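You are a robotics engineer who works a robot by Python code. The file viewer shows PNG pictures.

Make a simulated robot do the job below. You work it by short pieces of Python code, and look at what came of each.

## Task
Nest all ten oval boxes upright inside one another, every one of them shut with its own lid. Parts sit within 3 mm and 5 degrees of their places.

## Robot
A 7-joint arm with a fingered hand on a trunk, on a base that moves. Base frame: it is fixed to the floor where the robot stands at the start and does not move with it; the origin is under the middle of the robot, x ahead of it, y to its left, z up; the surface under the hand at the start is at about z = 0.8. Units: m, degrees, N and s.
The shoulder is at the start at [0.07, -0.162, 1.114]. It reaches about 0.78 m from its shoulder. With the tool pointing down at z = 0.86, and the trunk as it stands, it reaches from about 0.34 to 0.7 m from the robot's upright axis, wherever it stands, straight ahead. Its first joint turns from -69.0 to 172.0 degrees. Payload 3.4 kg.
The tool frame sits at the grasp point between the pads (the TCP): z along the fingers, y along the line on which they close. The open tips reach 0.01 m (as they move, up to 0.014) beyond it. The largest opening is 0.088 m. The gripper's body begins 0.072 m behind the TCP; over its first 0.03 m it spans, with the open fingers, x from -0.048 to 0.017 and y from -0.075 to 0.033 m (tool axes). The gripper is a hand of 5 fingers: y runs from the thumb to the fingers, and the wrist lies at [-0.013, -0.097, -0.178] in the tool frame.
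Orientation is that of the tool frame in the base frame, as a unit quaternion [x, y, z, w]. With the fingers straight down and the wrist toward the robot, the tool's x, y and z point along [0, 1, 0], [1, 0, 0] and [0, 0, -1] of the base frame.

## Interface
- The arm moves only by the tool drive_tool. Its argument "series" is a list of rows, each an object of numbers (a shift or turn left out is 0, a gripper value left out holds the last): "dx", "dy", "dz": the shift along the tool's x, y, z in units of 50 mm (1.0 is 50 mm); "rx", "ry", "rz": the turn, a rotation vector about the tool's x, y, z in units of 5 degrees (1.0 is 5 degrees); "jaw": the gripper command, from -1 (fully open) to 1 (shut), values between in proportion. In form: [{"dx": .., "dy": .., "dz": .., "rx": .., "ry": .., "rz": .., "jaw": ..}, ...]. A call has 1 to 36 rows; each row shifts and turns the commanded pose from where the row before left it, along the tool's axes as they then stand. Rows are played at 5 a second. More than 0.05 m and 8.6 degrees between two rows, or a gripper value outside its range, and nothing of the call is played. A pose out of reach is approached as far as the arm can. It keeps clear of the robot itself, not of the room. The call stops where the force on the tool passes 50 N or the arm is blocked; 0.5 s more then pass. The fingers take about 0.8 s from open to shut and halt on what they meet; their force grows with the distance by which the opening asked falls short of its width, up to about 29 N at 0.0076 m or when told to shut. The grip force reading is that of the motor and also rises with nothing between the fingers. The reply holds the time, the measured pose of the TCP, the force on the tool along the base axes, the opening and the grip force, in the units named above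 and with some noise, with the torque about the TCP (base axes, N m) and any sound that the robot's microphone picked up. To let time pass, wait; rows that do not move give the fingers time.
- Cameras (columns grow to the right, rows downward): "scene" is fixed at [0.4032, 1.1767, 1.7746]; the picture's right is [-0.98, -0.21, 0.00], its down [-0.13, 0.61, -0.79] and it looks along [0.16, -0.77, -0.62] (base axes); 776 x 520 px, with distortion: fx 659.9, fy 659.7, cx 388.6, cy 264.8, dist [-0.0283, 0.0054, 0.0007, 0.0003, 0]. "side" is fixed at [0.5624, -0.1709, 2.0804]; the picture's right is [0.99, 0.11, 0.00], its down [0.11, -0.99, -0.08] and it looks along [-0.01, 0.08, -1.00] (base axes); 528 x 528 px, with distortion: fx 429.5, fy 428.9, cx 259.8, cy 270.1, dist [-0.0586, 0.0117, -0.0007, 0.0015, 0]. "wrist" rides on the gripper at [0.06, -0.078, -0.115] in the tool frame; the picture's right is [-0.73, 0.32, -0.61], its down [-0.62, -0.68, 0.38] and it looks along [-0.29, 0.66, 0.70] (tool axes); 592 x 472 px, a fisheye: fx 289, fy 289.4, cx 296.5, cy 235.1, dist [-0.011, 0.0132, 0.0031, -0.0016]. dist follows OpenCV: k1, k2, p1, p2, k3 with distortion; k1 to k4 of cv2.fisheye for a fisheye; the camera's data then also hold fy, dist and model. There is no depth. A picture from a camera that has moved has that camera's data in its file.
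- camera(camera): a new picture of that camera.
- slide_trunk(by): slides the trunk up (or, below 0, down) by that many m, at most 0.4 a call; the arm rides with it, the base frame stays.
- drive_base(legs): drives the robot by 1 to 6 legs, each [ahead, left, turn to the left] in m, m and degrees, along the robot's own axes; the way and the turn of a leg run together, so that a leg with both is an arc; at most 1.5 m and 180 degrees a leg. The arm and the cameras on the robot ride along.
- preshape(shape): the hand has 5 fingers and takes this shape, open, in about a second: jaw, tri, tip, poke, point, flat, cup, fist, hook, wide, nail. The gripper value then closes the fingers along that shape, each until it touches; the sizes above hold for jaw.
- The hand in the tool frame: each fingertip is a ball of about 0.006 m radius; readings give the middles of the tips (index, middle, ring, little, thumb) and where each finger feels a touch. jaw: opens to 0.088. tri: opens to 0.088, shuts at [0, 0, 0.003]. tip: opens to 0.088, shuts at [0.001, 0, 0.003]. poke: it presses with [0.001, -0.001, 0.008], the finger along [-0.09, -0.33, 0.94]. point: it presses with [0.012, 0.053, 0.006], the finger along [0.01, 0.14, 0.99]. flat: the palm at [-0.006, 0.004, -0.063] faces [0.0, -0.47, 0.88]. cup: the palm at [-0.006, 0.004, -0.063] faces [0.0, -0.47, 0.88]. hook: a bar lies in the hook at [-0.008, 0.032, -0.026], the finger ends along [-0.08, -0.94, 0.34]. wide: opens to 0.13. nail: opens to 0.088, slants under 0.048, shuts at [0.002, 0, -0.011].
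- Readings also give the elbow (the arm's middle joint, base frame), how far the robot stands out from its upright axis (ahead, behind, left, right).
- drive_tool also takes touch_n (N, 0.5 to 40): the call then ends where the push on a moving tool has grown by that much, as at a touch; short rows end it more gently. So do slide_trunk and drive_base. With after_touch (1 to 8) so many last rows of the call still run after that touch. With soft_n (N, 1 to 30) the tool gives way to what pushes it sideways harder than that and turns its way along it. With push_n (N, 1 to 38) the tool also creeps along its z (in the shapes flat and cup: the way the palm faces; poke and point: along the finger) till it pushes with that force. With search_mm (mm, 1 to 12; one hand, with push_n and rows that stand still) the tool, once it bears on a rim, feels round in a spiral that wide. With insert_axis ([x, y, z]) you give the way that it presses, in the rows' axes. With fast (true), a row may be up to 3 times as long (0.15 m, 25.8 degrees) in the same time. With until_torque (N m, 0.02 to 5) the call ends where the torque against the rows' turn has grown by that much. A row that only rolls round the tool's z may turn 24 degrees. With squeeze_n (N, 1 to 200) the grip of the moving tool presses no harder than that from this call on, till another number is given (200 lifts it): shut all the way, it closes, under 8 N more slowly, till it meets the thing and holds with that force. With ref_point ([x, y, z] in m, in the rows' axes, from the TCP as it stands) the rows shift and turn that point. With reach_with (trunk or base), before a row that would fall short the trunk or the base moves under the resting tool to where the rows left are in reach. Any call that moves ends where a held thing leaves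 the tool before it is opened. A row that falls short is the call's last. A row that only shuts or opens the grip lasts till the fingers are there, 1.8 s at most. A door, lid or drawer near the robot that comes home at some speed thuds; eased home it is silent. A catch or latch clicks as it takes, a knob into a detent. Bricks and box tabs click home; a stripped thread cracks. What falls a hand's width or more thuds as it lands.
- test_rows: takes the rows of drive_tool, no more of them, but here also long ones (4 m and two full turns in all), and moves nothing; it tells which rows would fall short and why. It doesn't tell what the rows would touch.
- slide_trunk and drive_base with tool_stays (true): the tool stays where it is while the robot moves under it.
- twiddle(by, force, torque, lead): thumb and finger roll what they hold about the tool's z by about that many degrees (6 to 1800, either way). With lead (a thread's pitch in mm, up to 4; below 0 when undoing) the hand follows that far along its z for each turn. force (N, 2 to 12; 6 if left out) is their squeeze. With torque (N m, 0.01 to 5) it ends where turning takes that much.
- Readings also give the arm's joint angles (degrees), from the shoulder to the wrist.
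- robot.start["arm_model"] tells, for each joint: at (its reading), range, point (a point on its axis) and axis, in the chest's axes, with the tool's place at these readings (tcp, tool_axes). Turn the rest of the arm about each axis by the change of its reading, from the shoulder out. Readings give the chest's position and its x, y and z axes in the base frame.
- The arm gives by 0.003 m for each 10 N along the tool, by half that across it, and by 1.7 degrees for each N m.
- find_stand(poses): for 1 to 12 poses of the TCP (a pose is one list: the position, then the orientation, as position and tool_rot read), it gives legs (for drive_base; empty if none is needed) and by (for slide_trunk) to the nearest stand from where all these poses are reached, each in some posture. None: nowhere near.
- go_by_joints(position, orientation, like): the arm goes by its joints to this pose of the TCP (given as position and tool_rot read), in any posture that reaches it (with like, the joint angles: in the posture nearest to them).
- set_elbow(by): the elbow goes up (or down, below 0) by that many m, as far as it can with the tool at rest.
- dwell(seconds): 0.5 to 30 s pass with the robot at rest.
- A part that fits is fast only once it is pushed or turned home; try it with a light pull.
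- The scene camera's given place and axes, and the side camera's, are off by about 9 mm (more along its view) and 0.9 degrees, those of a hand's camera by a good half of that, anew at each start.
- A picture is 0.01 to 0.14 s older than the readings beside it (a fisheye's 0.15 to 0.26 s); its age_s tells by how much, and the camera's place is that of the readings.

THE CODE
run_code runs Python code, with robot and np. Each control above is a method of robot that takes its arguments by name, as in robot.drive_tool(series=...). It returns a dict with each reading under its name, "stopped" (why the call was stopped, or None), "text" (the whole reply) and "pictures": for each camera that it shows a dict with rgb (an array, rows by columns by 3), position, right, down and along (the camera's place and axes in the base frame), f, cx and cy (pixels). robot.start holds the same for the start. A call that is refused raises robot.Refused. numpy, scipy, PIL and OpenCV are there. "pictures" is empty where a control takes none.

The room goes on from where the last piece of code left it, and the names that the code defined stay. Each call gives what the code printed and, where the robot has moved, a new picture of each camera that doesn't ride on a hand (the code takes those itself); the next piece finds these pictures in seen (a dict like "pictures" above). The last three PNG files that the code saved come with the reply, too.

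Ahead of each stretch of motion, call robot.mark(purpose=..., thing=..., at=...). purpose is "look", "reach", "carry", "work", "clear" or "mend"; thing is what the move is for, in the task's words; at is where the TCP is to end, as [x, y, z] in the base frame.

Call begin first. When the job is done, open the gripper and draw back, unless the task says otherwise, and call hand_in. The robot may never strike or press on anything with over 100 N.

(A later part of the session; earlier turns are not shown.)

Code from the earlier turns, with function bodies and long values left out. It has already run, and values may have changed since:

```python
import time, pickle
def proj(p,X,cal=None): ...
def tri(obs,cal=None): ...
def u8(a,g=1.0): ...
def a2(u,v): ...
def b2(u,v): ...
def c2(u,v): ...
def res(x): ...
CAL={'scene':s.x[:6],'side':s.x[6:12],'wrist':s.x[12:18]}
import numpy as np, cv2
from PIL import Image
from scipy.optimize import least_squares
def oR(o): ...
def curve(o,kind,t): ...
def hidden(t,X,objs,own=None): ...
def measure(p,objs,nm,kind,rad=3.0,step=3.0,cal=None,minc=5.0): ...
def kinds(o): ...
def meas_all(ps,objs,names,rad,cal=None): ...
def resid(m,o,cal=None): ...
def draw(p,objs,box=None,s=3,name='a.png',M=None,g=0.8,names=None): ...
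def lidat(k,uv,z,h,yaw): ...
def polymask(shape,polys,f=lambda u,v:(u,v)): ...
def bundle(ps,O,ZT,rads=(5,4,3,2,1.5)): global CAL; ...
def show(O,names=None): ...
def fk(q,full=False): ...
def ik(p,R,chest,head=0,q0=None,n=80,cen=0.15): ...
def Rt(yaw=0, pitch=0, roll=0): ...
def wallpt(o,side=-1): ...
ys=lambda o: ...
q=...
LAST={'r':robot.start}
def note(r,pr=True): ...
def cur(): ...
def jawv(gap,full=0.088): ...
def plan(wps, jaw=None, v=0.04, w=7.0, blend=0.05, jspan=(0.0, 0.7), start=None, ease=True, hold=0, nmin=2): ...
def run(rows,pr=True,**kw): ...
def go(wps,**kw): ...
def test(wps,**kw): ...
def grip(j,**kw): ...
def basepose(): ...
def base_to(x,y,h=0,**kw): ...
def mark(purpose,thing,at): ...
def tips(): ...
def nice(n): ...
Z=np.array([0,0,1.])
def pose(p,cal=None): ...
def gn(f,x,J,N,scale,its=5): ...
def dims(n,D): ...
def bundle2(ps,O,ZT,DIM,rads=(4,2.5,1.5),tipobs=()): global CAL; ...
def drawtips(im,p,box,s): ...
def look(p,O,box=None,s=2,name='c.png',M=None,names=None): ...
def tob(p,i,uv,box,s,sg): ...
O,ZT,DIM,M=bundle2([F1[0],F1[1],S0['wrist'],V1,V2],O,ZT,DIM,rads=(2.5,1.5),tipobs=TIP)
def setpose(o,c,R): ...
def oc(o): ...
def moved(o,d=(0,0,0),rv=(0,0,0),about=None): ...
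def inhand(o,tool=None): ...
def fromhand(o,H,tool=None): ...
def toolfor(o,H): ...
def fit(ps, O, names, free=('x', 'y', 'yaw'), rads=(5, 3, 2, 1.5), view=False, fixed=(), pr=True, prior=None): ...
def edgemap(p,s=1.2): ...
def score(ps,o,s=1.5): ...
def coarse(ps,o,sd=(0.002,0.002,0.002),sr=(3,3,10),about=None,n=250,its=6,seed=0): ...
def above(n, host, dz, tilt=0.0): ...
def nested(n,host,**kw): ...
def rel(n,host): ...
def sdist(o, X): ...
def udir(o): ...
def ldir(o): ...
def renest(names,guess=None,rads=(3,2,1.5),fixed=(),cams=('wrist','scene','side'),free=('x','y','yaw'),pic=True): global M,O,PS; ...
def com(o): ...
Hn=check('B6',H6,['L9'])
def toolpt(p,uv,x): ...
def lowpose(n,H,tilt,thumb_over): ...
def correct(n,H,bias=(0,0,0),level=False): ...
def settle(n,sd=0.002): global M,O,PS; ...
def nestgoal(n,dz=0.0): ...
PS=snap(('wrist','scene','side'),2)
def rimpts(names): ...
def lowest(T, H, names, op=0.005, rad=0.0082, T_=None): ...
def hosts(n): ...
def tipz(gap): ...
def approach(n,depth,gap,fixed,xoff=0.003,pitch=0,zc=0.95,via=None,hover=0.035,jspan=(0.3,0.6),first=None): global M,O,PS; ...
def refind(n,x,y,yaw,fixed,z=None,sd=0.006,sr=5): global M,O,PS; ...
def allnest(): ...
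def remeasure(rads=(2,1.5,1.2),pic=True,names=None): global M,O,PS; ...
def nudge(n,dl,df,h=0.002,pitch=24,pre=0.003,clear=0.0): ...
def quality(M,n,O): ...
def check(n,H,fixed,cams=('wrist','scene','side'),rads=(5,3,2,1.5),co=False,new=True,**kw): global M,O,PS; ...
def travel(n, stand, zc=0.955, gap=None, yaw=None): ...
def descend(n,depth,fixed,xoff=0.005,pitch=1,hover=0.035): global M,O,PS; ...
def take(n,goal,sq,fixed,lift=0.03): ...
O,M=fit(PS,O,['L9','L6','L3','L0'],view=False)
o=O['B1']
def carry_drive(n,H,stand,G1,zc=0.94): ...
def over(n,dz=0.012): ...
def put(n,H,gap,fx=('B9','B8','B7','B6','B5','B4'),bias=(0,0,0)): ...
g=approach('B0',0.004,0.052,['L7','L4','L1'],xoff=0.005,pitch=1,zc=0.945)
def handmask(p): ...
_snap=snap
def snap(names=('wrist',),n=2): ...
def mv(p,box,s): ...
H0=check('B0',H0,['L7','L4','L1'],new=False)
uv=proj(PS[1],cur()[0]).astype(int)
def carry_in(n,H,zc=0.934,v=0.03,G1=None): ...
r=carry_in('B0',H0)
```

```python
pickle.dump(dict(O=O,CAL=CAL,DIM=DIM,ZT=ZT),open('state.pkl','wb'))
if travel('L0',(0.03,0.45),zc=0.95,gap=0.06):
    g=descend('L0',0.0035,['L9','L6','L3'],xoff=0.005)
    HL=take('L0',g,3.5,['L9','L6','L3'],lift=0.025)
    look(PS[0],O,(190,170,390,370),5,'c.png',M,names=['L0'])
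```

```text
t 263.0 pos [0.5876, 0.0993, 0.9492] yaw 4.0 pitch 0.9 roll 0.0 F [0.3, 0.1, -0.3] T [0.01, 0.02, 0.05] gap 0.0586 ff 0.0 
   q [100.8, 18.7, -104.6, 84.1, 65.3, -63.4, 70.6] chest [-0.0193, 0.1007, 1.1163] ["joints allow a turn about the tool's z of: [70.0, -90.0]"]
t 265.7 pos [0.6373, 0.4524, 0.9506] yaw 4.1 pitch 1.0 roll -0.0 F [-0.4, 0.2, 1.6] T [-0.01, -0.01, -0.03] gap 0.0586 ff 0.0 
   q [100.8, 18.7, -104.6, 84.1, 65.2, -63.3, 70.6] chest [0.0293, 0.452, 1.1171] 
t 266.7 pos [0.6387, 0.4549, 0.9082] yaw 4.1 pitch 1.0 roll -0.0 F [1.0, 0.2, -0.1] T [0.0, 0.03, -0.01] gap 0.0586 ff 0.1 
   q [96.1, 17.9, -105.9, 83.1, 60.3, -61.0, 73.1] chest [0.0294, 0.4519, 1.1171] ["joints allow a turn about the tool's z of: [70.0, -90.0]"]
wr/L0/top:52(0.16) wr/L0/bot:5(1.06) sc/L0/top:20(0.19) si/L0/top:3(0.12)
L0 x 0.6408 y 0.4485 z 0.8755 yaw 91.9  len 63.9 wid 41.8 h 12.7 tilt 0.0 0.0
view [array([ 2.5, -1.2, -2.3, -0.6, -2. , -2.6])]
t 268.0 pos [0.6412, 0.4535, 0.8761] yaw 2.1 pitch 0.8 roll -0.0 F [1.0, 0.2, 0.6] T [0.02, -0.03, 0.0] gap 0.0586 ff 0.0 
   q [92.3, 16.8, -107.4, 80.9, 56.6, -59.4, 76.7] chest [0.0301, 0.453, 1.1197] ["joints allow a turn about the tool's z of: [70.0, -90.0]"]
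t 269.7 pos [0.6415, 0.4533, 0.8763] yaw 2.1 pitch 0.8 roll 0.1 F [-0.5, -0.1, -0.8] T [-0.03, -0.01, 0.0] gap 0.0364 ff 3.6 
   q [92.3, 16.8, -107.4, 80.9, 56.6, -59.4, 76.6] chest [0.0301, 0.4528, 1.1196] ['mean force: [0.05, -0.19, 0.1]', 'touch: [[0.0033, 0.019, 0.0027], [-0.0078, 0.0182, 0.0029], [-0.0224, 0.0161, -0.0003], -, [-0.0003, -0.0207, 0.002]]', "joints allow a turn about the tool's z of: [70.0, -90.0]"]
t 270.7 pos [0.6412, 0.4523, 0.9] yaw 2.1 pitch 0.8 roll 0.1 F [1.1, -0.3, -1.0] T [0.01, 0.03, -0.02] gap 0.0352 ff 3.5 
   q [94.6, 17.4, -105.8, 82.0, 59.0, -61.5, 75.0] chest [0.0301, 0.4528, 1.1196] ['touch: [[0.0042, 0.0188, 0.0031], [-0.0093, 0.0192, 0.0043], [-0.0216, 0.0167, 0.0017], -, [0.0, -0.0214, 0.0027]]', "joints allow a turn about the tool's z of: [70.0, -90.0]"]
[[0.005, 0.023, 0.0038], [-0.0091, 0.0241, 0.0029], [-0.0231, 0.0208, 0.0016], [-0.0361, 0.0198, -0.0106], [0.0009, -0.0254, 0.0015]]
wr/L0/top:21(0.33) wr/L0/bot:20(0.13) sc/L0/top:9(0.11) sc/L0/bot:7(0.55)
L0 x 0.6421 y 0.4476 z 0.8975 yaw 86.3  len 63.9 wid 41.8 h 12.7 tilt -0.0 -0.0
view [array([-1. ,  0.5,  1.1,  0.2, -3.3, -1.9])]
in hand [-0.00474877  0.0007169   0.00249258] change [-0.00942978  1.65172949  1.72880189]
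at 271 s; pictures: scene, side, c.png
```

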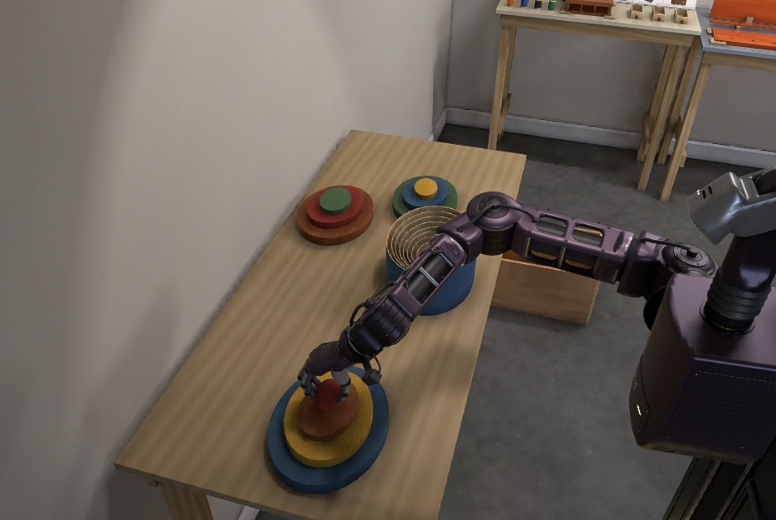

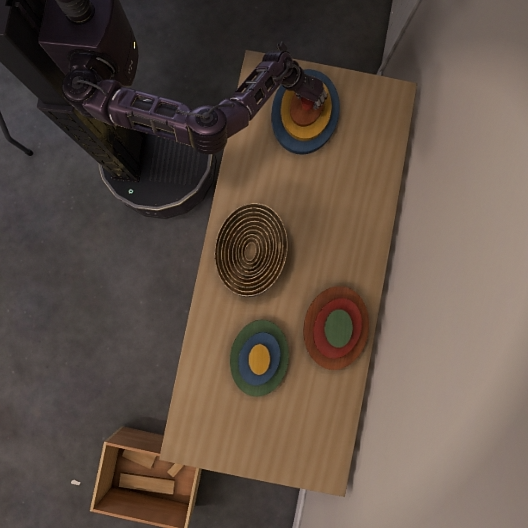

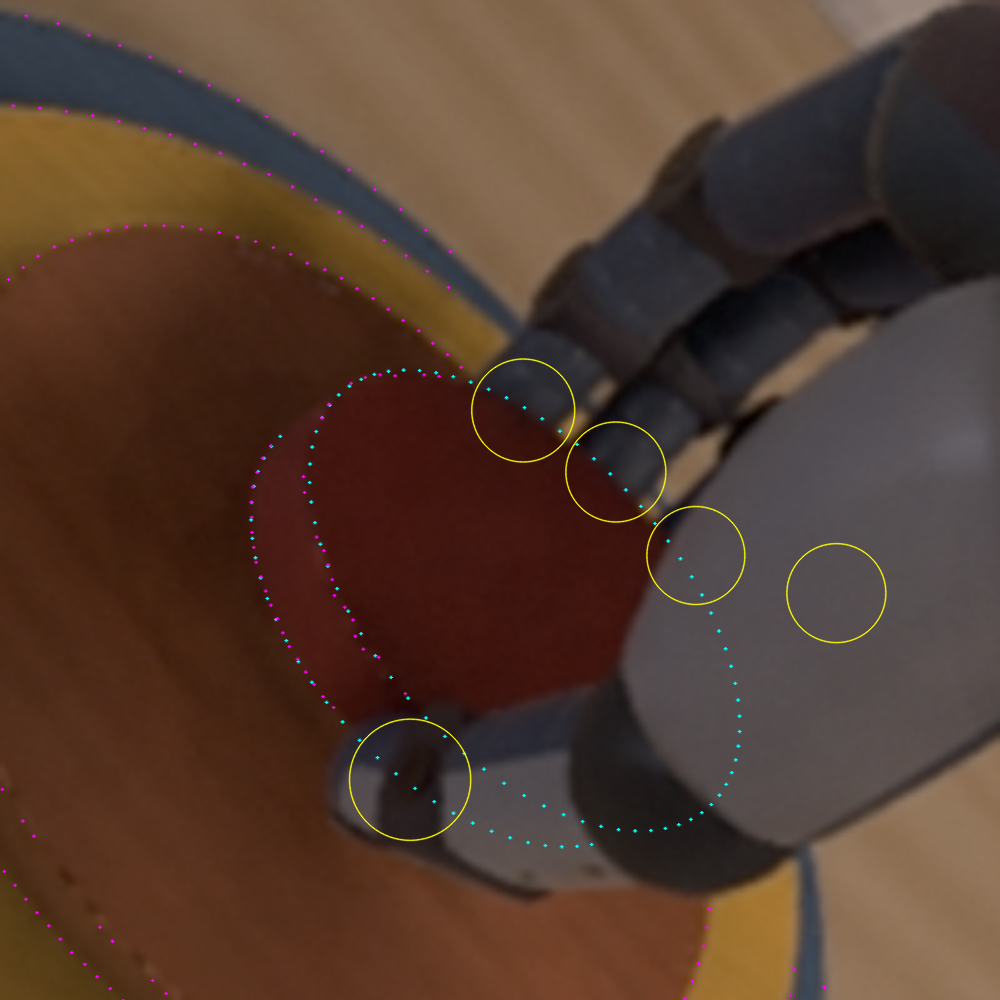

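```python
import inspect
PS=snap(('wrist','scene','side'),2)
for p in PS: print(p['name'],p['rgb'].shape)
look(PS[0],O,None,2,'a.png',None,names=['L0','L3']);
Image.fromarray(PS[1]['rgb'].astype('uint8')).resize((1552,1040),Image.LANCZOS).save('b.png')
Image.fromarray(PS[2]['rgb'].astype('uint8')).resize((1056,1056),Image.LANCZOS).save('c.png')
show(O,list(O))
print(LAST['r']['text'])
```

```text
wrist (472, 592, 3)
scene (520, 776, 3)
side (528, 528, 3)
B0 x 0.5243 y -0.0120 z 0.8561 yaw 86.8  len 55.7 wid 33.7 h 19.0 tilt 0.0 0.0
B1 x 0.5248 y -0.0114 z 0.8625 yaw 89.2  len 78.7 wid 52.2 h 29.5 tilt 0.0 0.0
B2 x 0.5252 y -0.0136 z 0.8688 yaw 88.4  len 101.6 wid 70.6 h 40.0 tilt 0.0 0.0
B3 x 0.5272 y -0.0125 z 0.8751 yaw 87.0  len 124.5 wid 89.1 h 50.5 tilt 0.0 0.0
B4 x 0.5278 y -0.0130 z 0.8814 yaw 83.6  len 147.5 wid 107.5 h 61.1 tilt 0.0 0.0
B5 x 0.5264 y -0.0116 z 0.8878 yaw 80.2  len 170.4 wid 126.0 h 71.6 tilt 0.0 0.0
B6 x 0.5257 y -0.0125 z 0.8941 yaw 82.7  len 193.4 wid 144.4 h 82.1 tilt 0.0 0.0
B7 x 0.5263 y -0.0127 z 0.9009 yaw 84.9  len 216.3 wid 162.9 h 92.7 tilt 0.0 0.0
B8 x 0.5254 y -0.0131 z 0.9072 yaw 85.5  len 239.2 wid 181.3 h 103.2 tilt 0.0 0.0
B9 x 0.5270 y -0.0130 z 0.9135 yaw 85.8  len 262.2 wid 199.8 h 113.7 tilt 0.0 0.0
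L0 x 0.6421 y 0.4476 z 0.8975 yaw 86.3  len 63.9 wid 41.8 h 12.7 tilt -0.0 -0.0
L3 x 0.6415 y 0.4485 z 0.8628 yaw 75.7  len 132.7 wid 97.2 h 16.9 tilt 0.0 0.0
L6 x 0.6416 y 0.4484 z 0.8459 yaw 90.0  len 201.5 wid 152.5 h 21.0 tilt 0.0 0.0
L9 x 0.6410 y 0.4488 z 0.8249 yaw 85.1  len 270.3 wid 207.9 h 25.1 tilt 0.0 0.0
L1 x 0.5856 y -0.3173 z 0.8545 yaw 94.1  len 86.8 wid 60.3 h 14.1 tilt 0.0 0.0
L4 x 0.5858 y -0.3180 z 0.8404 yaw 78.5  len 155.6 wid 115.6 h 18.2 tilt 0.0 0.0
L7 x 0.5860 y -0.3179 z 0.8222 yaw 87.4  len 224.4 wid 171.0 h 22.4 tilt 0.0 0.0
L2 x 0.8021 y -0.2041 z 0.8587 yaw 92.9  len 109.7 wid 78.7 h 15.5 tilt 0.0 0.0
L5 x 0.8015 y -0.2046 z 0.8432 yaw 75.8  len 178.6 wid 134.1 h 19.6 tilt 0.0 0.0
L8 x 0.8020 y -0.2041 z 0.8236 yaw 85.6  len 247.4 wid 189.4 h 23.8 tilt 0.0 0.0
time_s: 270.7
position: [0.6412, 0.4523, 0.9]
tool_rot: [0.694, 0.72, 0.006, 0.004]
wrist_force: [1.1, -0.3, -1.0]
torque: [0.01, 0.03, -0.02]
finger_gap: 0.0352
finger_force: 3.5
shape: wide
fingertips: [[0.005, 0.023, 0.0038], [-0.0091, 0.0241, 0.0029], [-0.0231, 0.0208, 0.0016], [-0.0361, 0.0198, -0.0106], [0.0009, -0.0254, 0.0015]]
touch: [[0.0042, 0.0188, 0.0031], [-0.0093, 0.0192, 0.0043], [-0.0216, 0.0167, 0.0017], -, [0.0, -0.0214, 0.0027]]
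joint angles: [94.6, 17.4, -105.8, 82.0, 59.0, -61.5, 75.0]
elbow: [0.3998, 0.2252, 1.1367]
joints allow a turn about the tool's z of: [70.0, -90.0]
trunk travel left (down, up): [-0.603, 0.337]
robot x, y, heading: [0.03, 0.4541, -0.2]
stands out: [0.666, 0.261, 0.261, 0.299]
chest position: [0.0301, 0.4528, 1.1196]
chest axes: [[1.0, -0.0053, -0.0012], [0.0053, 1.0, 0.0011], [0.0012, -0.0011, 1.0]]
at 271 s; pictures: a.png, b.png, c.png
```

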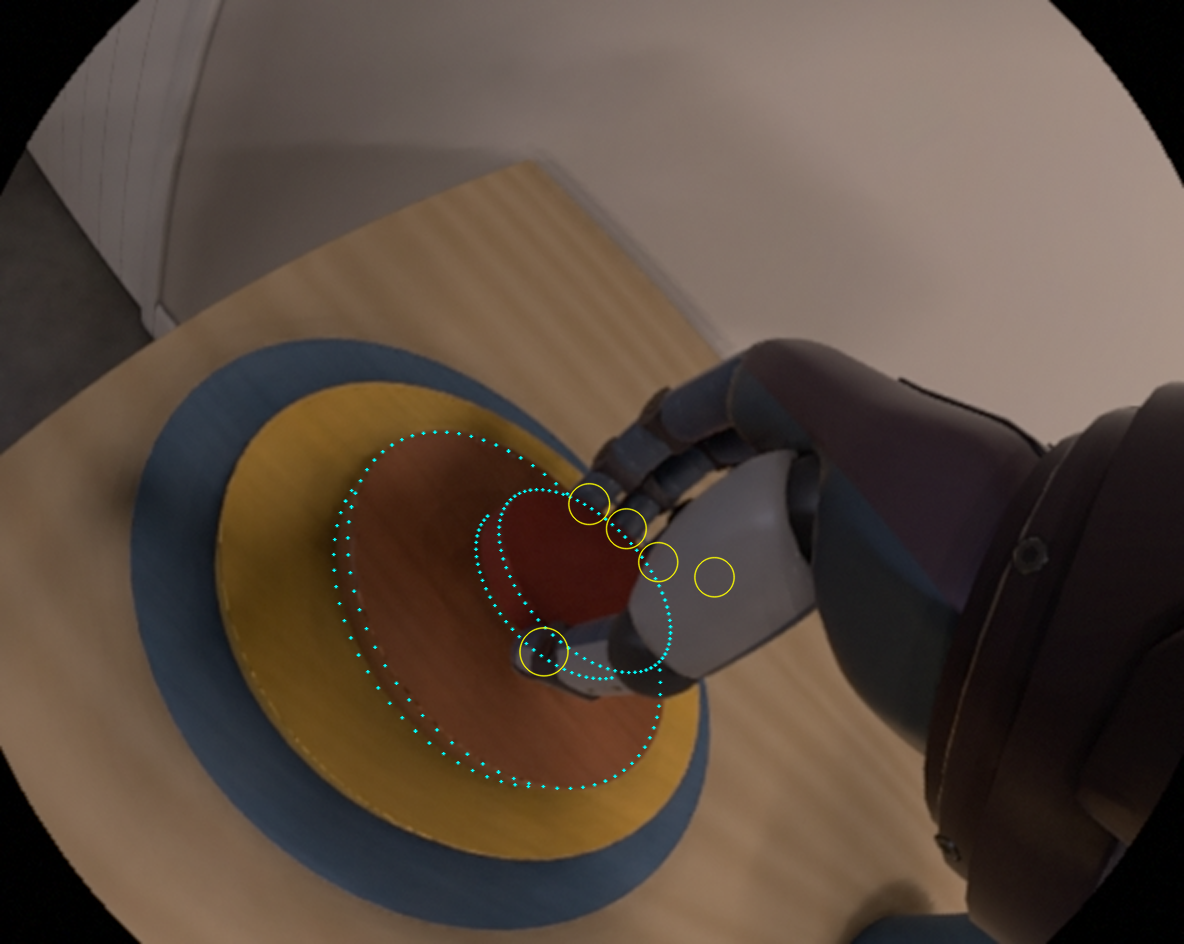

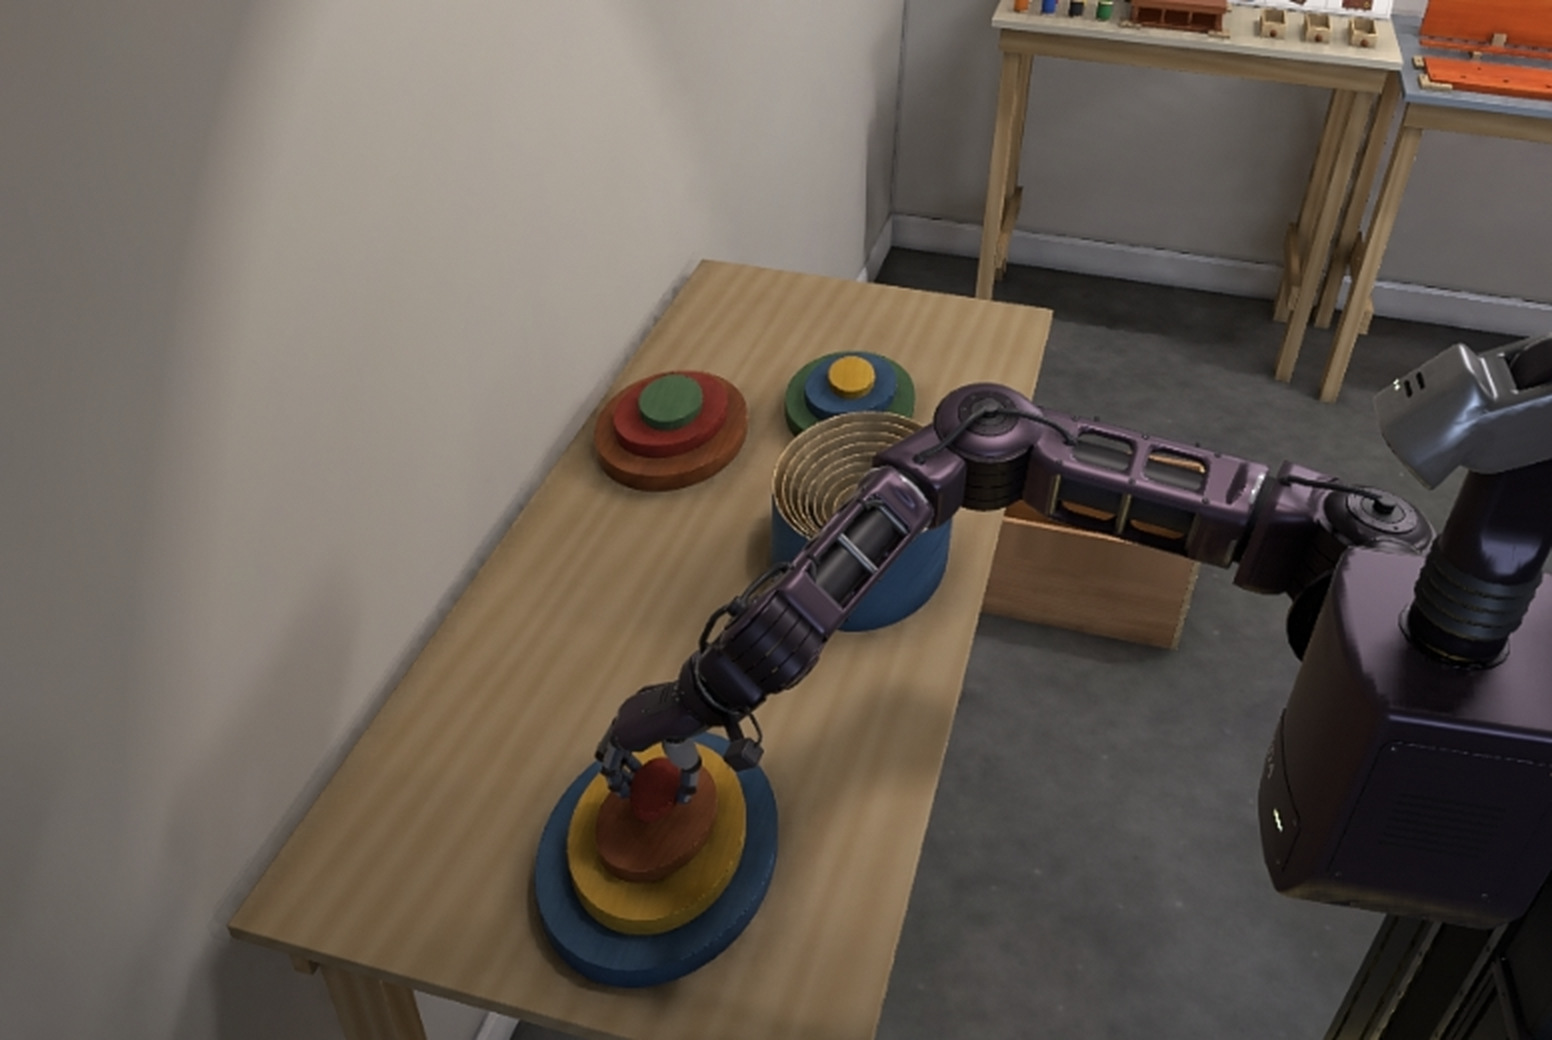

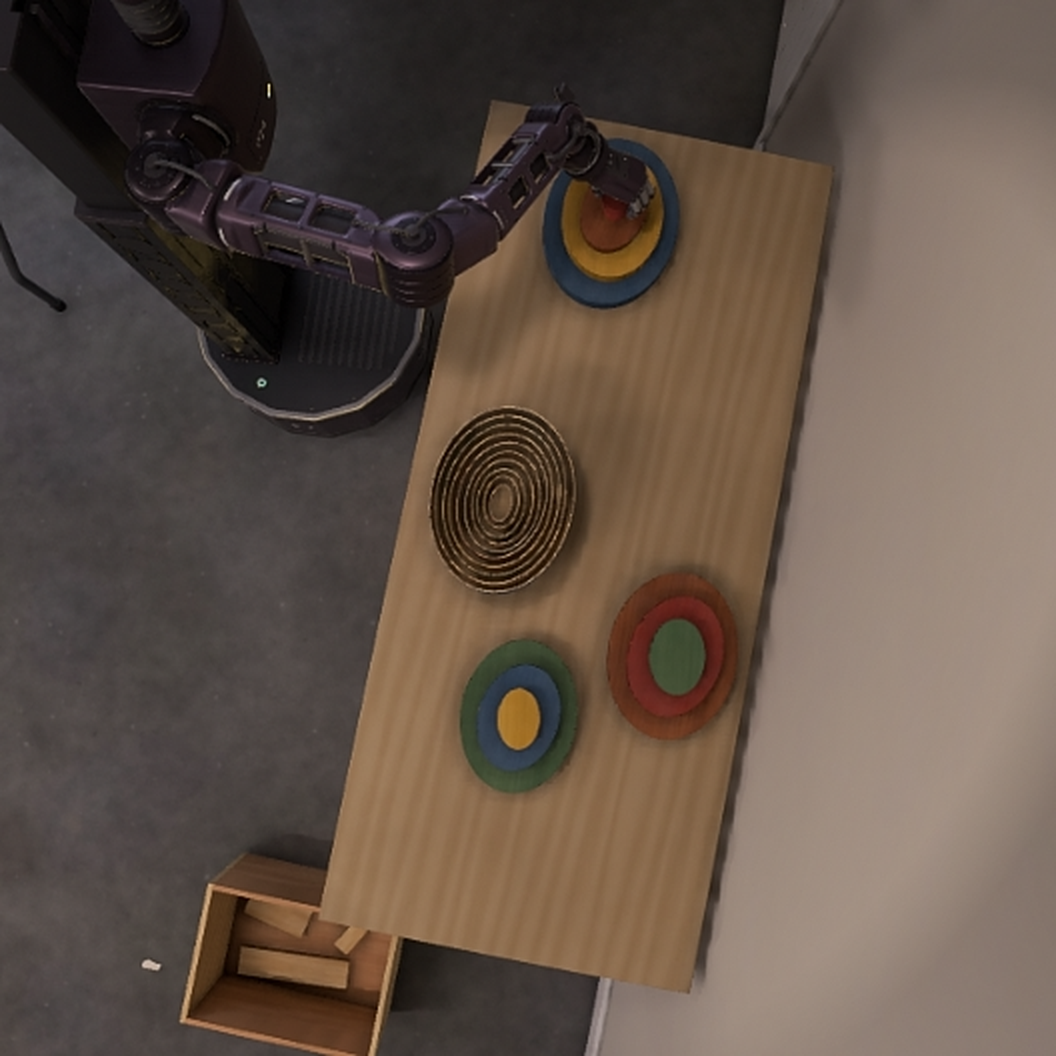

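```python
TOP=0.003
def lidgoal(n,dz=0.0):
    b=O['B'+n[1]]; return dict(O[n],x=b['x'],y=b['y'],yaw=b['yaw'],tx=0.,ty=0.,z=b['z']+TOP+dz)
def lidover(n,dz): # lid's lower edge dz above its box's rim
    b=O['B'+n[1]]; return dict(lidgoal(n),z=b['z']+dz+O[n]['h'])
def outer(n): return ['B%d'%k for k in range(int(n[1])+1,10)]
G1=lidover('L0',0.022)
print(toolfor(G1,HL)[0])
for op in (0,0.002,0.004,0.006):
    T=lowest(lidgoal('L0'),HL,outer('L0'),op=op); print(op,'lower edge above rim',(T['z']-T['h']-O['B0']['z'])*1000)
ok=carry_drive('L0',HL,(-0.02,0.10),G1,zc=0.935); print(ok)
if ok:
    run([{'dx':0.}]*2,squeeze_n=2.5)
    HL2=check('L0',HL,['B%d'%k for k in range(2,10)],co=True,sr=(2,2,4),sd=(.001,.001,.001)); rel('L0','B0'); print(HL2[0],HL[0])
    look(PS[0],O,(150,130,420,400),4,'c.png',M,names=['L0','B0','B1'])
    Image.fromarray(PS[0]['rgb'][130:400,150:420].astype('uint8')).resize((1080,1080),Image.LANCZOS).save('a.png')
```

```text
[ 0.52331388 -0.00725036  0.89333713]
0 lower edge above rim 5.6542828818403335
0.002 lower edge above rim 6.876802871978338
0.004 lower edge above rim 7.4699939639099044
0.006 lower edge above rim 10.659224746616513
t 272.6 pos [0.5718, 0.3476, 0.9522] yaw 2.6 pitch 1.2 roll -0.1 F [-0.2, 0.2, -0.2] T [0.02, 0.0, 0.04] gap 0.0352 ff 3.5 
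   q [103.9, 41.4, -106.5, 110.0, 60.0, -66.0, 75.1] chest [0.0295, 0.4536, 1.1182] ['touch: [[0.0048, 0.019, 0.0031], [-0.0091, 0.0192, 0.0042], [-0.0214, 0.0157, 0.0007], -, [0.0003, -0.021, 0.0024]]', "joints allow a turn about the tool's z of: [90.0, -110.0]"]
t 275.4 pos [0.522, -0.0028, 0.9526] yaw 2.6 pitch 1.1 roll -0.0 F [0.3, -0.7, 0.0] T [0.0, 0.01, 0.01] gap 0.0364 ff 3.8 
   q [103.9, 41.4, -106.5, 110.0, 60.1, -66.0, 75.0] chest [-0.0204, 0.1014, 1.1178] ['touch: [[0.0047, 0.0191, 0.0029], [-0.0091, 0.0184, 0.0032], [-0.022, 0.0161, -0.0003], -, [0.0005, -0.0213, 0.0016]]']
t 277.0 pos [0.524, -0.0083, 0.8909] yaw 2.8 pitch 1.1 roll 0.1 F [-0.7, -0.3, 0.3] T [0.02, 0.02, 0.01] gap 0.0362 ff 3.3 
   q [96.1, 41.5, -108.2, 108.8, 51.1, -62.4, 78.4] chest [-0.0204, 0.1018, 1.1178] ['touch: [[0.0038, 0.0183, 0.0032], [-0.0097, 0.0192, 0.0029], [-0.0217, 0.0159, -0.0004], -, [-0.0002, -0.0206, 0.0019]]', "joints allow a turn about the tool's z of: [90.0, -110.0]"]
True
t 277.5 pos [0.524, -0.0084, 0.8908] yaw 2.8 pitch 1.1 roll 0.1 F [0.4, -0.9, 0.3] T [0.0, 0.03, 0.02] gap 0.0362 ff 2.4 
   q [96.1, 41.5, -108.2, 108.8, 51.1, -62.4, 78.4] chest [-0.0203, 0.1019, 1.1178] ['mean force: [-0.01, -0.43, -0.16]', 'touch: [[0.0036, 0.0193, 0.002], [-0.0096, 0.0185, 0.0029], [-0.022, 0.0161, 0.0001], -, [-0.0007, -0.0214, 0.002]]', "joints allow a turn about the tool's z of: [90.0, -110.0]"]
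wr/L0/top:30(0.23) wr/L0/bot:19(0.25) sc/L0/top:12(0.44) sc/L0/bot:4(1.15)
L0 x 0.5261 y -0.0139 z 0.8926 yaw 92.5  len 63.9 wid 41.8 h 12.7 tilt -3.1 -1.9
view [array([-0.7, -2.1, -1.1,  0.1,  0.5,  0.1])]
L0 in B0: along long -1.8 mm, toward far side 1.9 mm, dz 36.5, yaw 5.7, tilt -3.1 -1.9
[-0.00557838  0.00185297 -0.00175855] [-0.00474877  0.0007169   0.00249258]
at 278 s; pictures: scene, side, c.png, a.png
```

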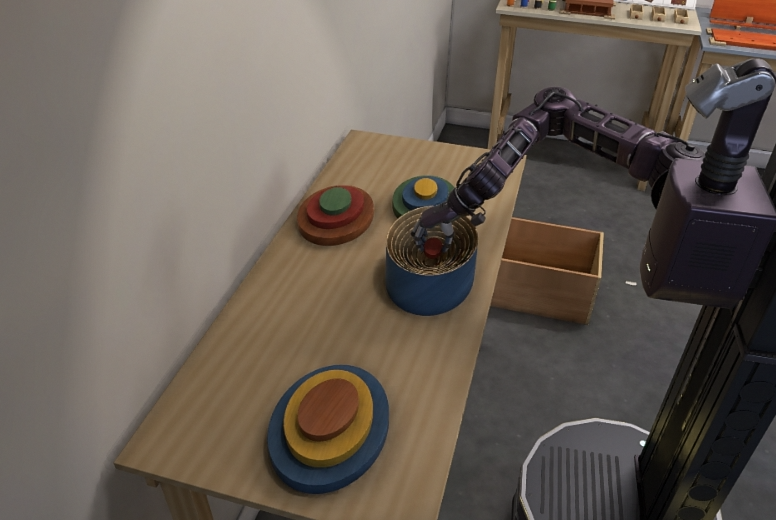

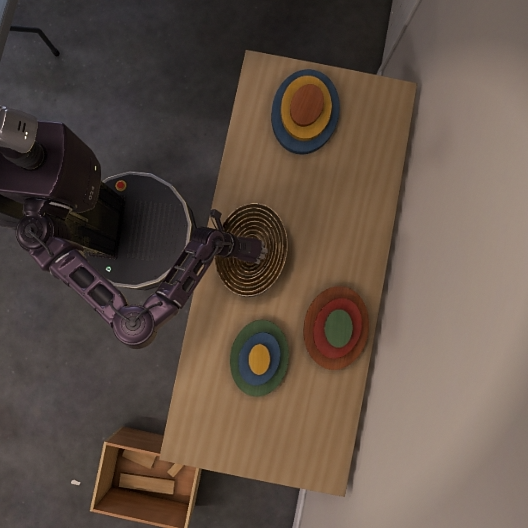

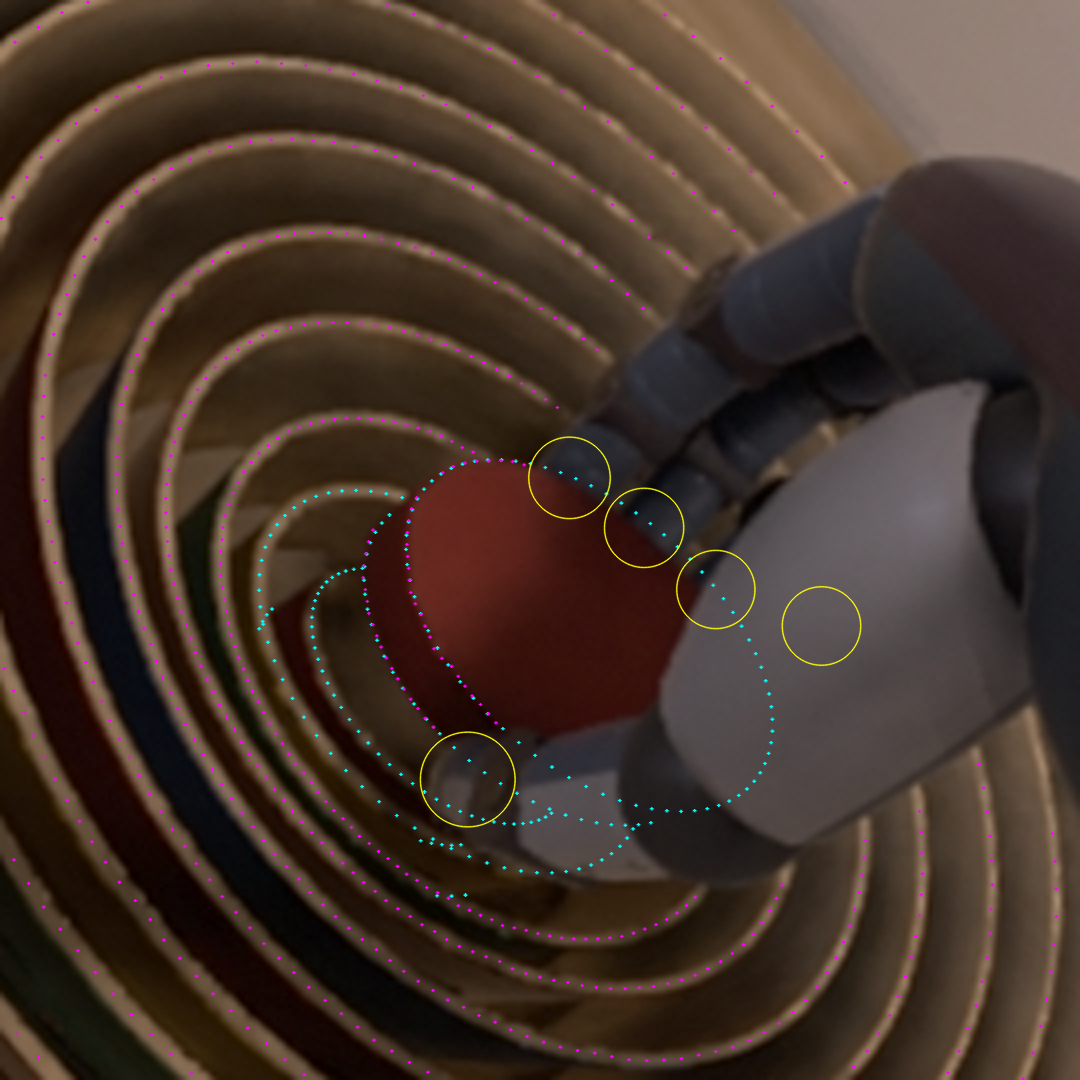

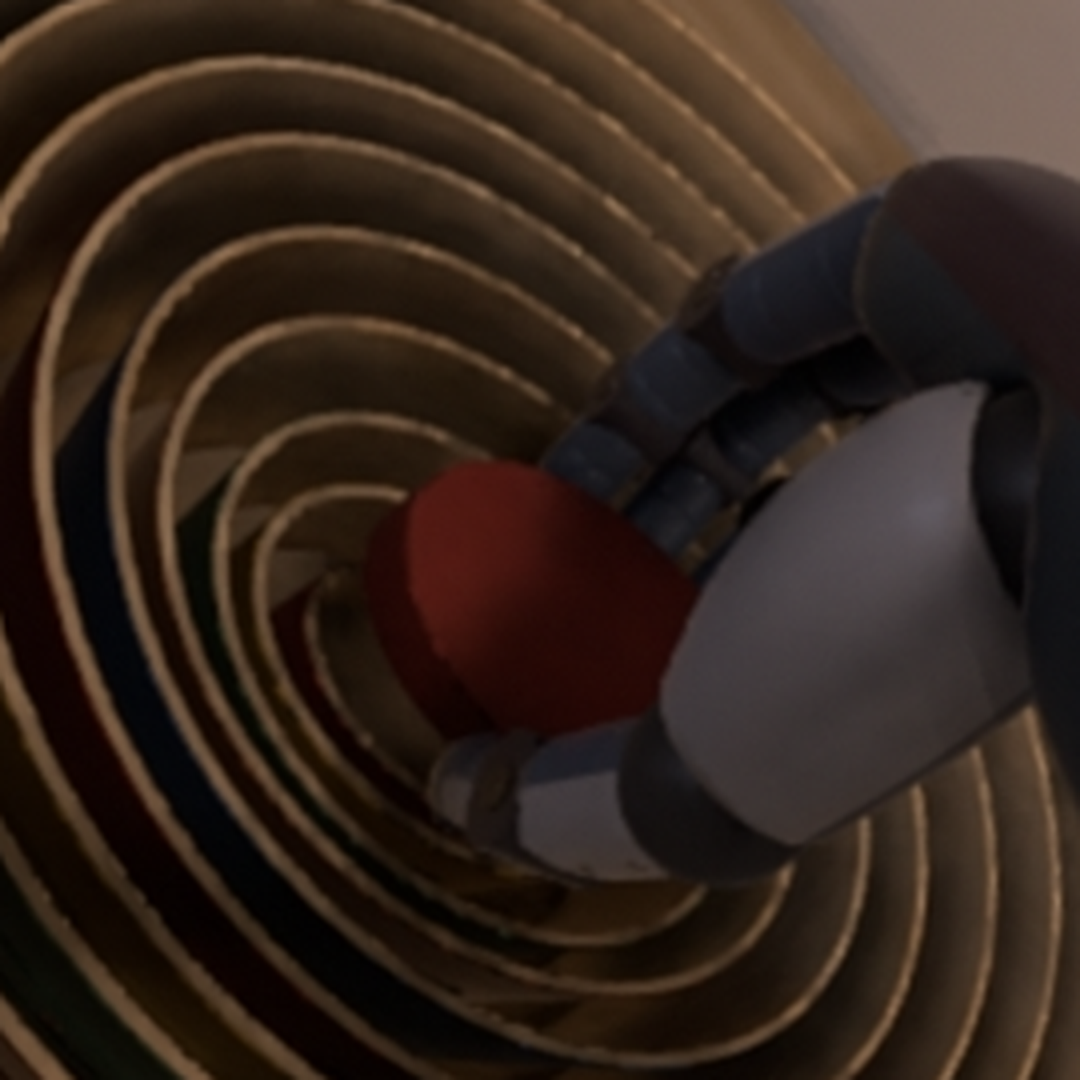

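```python
import cv2
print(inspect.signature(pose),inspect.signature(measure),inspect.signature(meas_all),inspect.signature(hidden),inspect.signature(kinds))
print(PS[0]['d'],PS[0]['tool'],PS[0]['sd'],PS[0]['psd'],LAST['r'].keys())
print(LAST['r']['touch'])
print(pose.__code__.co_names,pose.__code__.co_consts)
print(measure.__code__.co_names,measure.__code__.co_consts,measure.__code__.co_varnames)
print(HL)
im=(PS[0]['rgb']*(1-0.6*(PS[0]['mask']>0))[...,None]*1.5).clip(0,255).astype('uint8')
Image.fromarray(im[130:400,150:420]).resize((810,810)).save('a.png')
```

```text
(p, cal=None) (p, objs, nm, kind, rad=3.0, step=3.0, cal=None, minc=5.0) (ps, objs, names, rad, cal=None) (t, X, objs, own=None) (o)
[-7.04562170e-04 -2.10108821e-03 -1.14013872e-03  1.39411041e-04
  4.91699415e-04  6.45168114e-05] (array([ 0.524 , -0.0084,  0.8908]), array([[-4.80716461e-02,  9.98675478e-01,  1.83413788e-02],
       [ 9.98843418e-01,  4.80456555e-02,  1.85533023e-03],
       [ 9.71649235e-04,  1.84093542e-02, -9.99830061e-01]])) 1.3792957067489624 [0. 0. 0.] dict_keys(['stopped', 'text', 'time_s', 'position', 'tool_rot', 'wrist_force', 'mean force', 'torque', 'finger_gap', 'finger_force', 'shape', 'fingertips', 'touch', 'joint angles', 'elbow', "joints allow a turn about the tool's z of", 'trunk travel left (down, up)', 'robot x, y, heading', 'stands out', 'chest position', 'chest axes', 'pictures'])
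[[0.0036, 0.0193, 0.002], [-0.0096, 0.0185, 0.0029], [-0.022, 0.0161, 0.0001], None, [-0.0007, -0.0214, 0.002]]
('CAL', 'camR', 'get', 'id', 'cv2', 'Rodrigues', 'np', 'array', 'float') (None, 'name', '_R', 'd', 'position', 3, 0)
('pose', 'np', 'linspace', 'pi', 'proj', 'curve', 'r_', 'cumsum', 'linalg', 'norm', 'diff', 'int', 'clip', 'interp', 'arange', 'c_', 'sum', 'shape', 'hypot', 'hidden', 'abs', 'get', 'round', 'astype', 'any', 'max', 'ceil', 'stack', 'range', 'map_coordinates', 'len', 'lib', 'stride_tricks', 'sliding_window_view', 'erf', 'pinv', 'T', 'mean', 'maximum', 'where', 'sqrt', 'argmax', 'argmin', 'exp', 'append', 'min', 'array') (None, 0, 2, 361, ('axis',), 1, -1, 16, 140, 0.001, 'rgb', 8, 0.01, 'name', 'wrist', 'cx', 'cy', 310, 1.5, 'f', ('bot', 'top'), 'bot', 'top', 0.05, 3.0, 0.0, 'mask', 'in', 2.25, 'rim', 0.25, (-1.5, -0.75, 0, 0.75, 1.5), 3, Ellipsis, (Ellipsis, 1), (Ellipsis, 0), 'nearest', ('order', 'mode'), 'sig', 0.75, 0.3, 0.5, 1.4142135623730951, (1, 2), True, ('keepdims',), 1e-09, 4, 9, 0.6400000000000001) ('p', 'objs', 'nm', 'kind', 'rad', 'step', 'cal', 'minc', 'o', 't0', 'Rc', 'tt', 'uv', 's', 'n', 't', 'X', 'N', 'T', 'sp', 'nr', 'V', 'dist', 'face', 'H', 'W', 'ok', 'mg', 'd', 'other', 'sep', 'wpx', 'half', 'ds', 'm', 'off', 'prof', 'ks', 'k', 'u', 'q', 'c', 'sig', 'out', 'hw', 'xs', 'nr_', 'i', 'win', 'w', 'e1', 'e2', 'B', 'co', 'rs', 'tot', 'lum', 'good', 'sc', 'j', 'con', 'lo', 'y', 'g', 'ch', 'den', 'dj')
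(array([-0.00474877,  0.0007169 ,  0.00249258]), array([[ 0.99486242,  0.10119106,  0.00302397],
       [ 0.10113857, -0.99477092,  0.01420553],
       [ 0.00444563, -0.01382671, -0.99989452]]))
at 278 s; pictures: a.png
```

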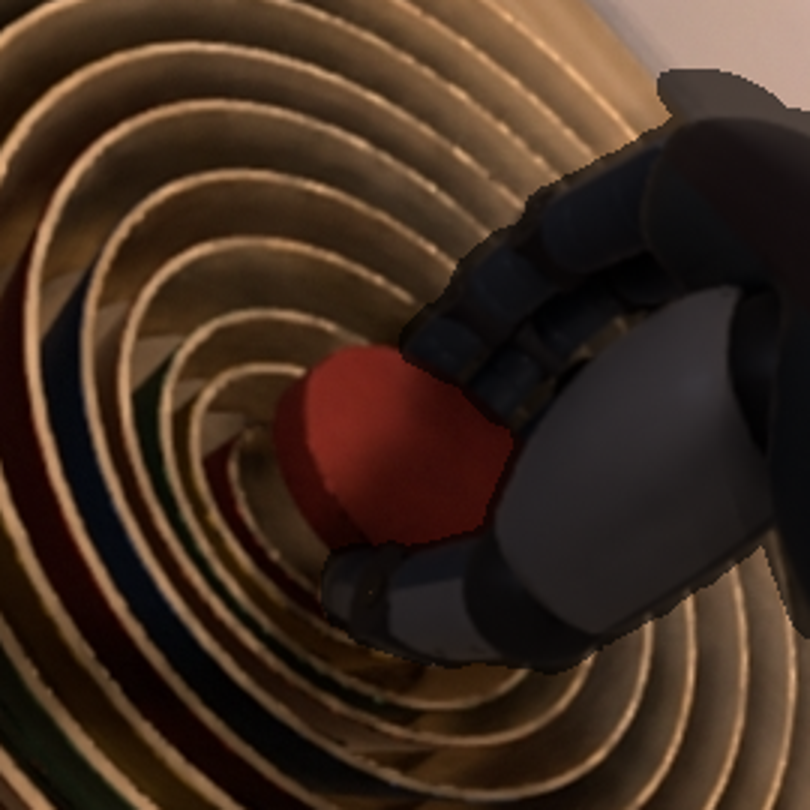

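```python
def heldfit(n,H,p,touch=True,tilt_sd=2.0,rads=(4,3,2,1.5),pad=0.0007,fingers=(0,1),kinds_=('top','bot'),pr=True,H0=None):
    # fit in the hand's frame (no view shift); returns H
    q={k:v for k,v in p.items() if k not in ('_R','d')}; q['d']=np.zeros(6); tp,tR=p['tool']
    mk=p['mask'].copy()
    for i in fingers:
        uv=proj(q,(tp+tR@np.array(p['tips'][i]))[None])[0]
        mk=cv2.circle(mk.astype('uint8'),(int(uv[0]),int(uv[1])),17,0,-1)
    q['mask']=mk.astype(p['mask'].dtype)
    o0=fromhand(O[n],H,(tp,tR)); x=np.zeros(6)
    T=np.array([t for t in LAST['r']['touch'] if t is not None]) if touch else np.zeros((0,3)); TW=tp+T@tR.T
    mkk=lambda x:moved(o0,d=x[:3],rv=x[3:],about=oc(o0))
    for rad in rads:
        o=mkk(x); Ms=[]
        for k in kinds_:
            D=measure(q,{n:o},n,k,rad=rad,step=2.5)
            if D is not None and len(D): Ms.append((q,n,k,D))
        def f(x):
            o=mkk(x); r=[resid(m,o)/0.5 for m in Ms]
            if len(TW): r.append((sdist(o,TW)+pad)/0.0005)
            r.append(np.array([o['tx'],o['ty']])/np.radians(tilt_sd)); r.append(x[:3]/0.01); r.append(x[3:]/0.2)
            return np.concatenate(r)
        x=least_squares(f,x,loss='soft_l1',x_scale=[.001]*3+[.02]*3).x
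    o=mkk(x); Hn=inhand(o,(tp,tR))
    if pr:
        print(' '.join('%s:%d(%.2f)'%(m[2],len(m[3]),np.median(np.abs(resid(m,o)))) for m in Ms),'touch',np.round(sdist(o,TW)*1000,1) if len(TW) else '', 'H',np.round(Hn[0]*1000,1),'yaw in hand %.1f'%np.degrees(np.arctan2(Hn[1][1,0],Hn[1][0,0])),'tilt %.1f %.1f'%(np.degrees(o['tx']),np.degrees(o['ty'])))
    return Hn,o,q,Ms
def truetool(p):
    # tool pose corrected by the view shift found on the nest
    q={k:v for k,v in p.items() if k not in ('_R','d')}; q['d']=np.zeros(6)
    a=pose(q); b=pose(p); return a,b
a,b=truetool(PS[0]); print(a,b)
Hn,o,q,Ms=heldfit('L0',HL2,PS[0]); Hn,o,q,Ms=heldfit('L0',Hn,PS[0],touch=False);Hn,o,q,Ms=heldfit('L0',Hn,PS[0])
look(q,{'L0':o},(200,200,380,380),6,'c.png',Ms,names=['L0']);
```

```text
(array([0.4373392 , 0.04512424, 1.00646767]), array([[ 0.34034327, -0.6424024 ,  0.6866481 ],
       [-0.70883722, -0.65509314, -0.26153924],
       [ 0.6178319 , -0.39770861, -0.67831527]])) (array([0.43767153, 0.04729582, 1.00764439]), array([[ 0.33996439, -0.64232831,  0.68690506],
       [-0.70875059, -0.65508421, -0.26179626],
       [ 0.61813981, -0.39784296, -0.67795587]]))
Traceback (most recent call last):
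  File "code80", line 32, in <module>
    Hn,o,q,Ms=heldfit('L0',HL2,PS[0]); Hn,o,q,Ms=heldfit('L0',Hn,PS[0],touch=False);Hn,o,q,Ms=heldfit('L0',Hn,PS[0])
              ~~~~~~~^^^^^^^^^^^^^^^^
  File "code80", line 22, in heldfit
    x=least_squares(f,x,loss='soft_l1',x_scale=[.001]*3+[.02]*3).x
      ~~~~~~~~~~~~~^^^^^^^^^^^^^^^^^^^^^^^^^^^^^^^^^^^^^^^^^^^^^
  File "code80", line 18, in f
    o=mkk(x); r=[resid(m,o)/0.5 for m in Ms]
                 ~~~~~^^^^^
TypeError: tuple indices must be integers or slices, not tuple
at 278 s; pictures: none, as the robot has not moved
```

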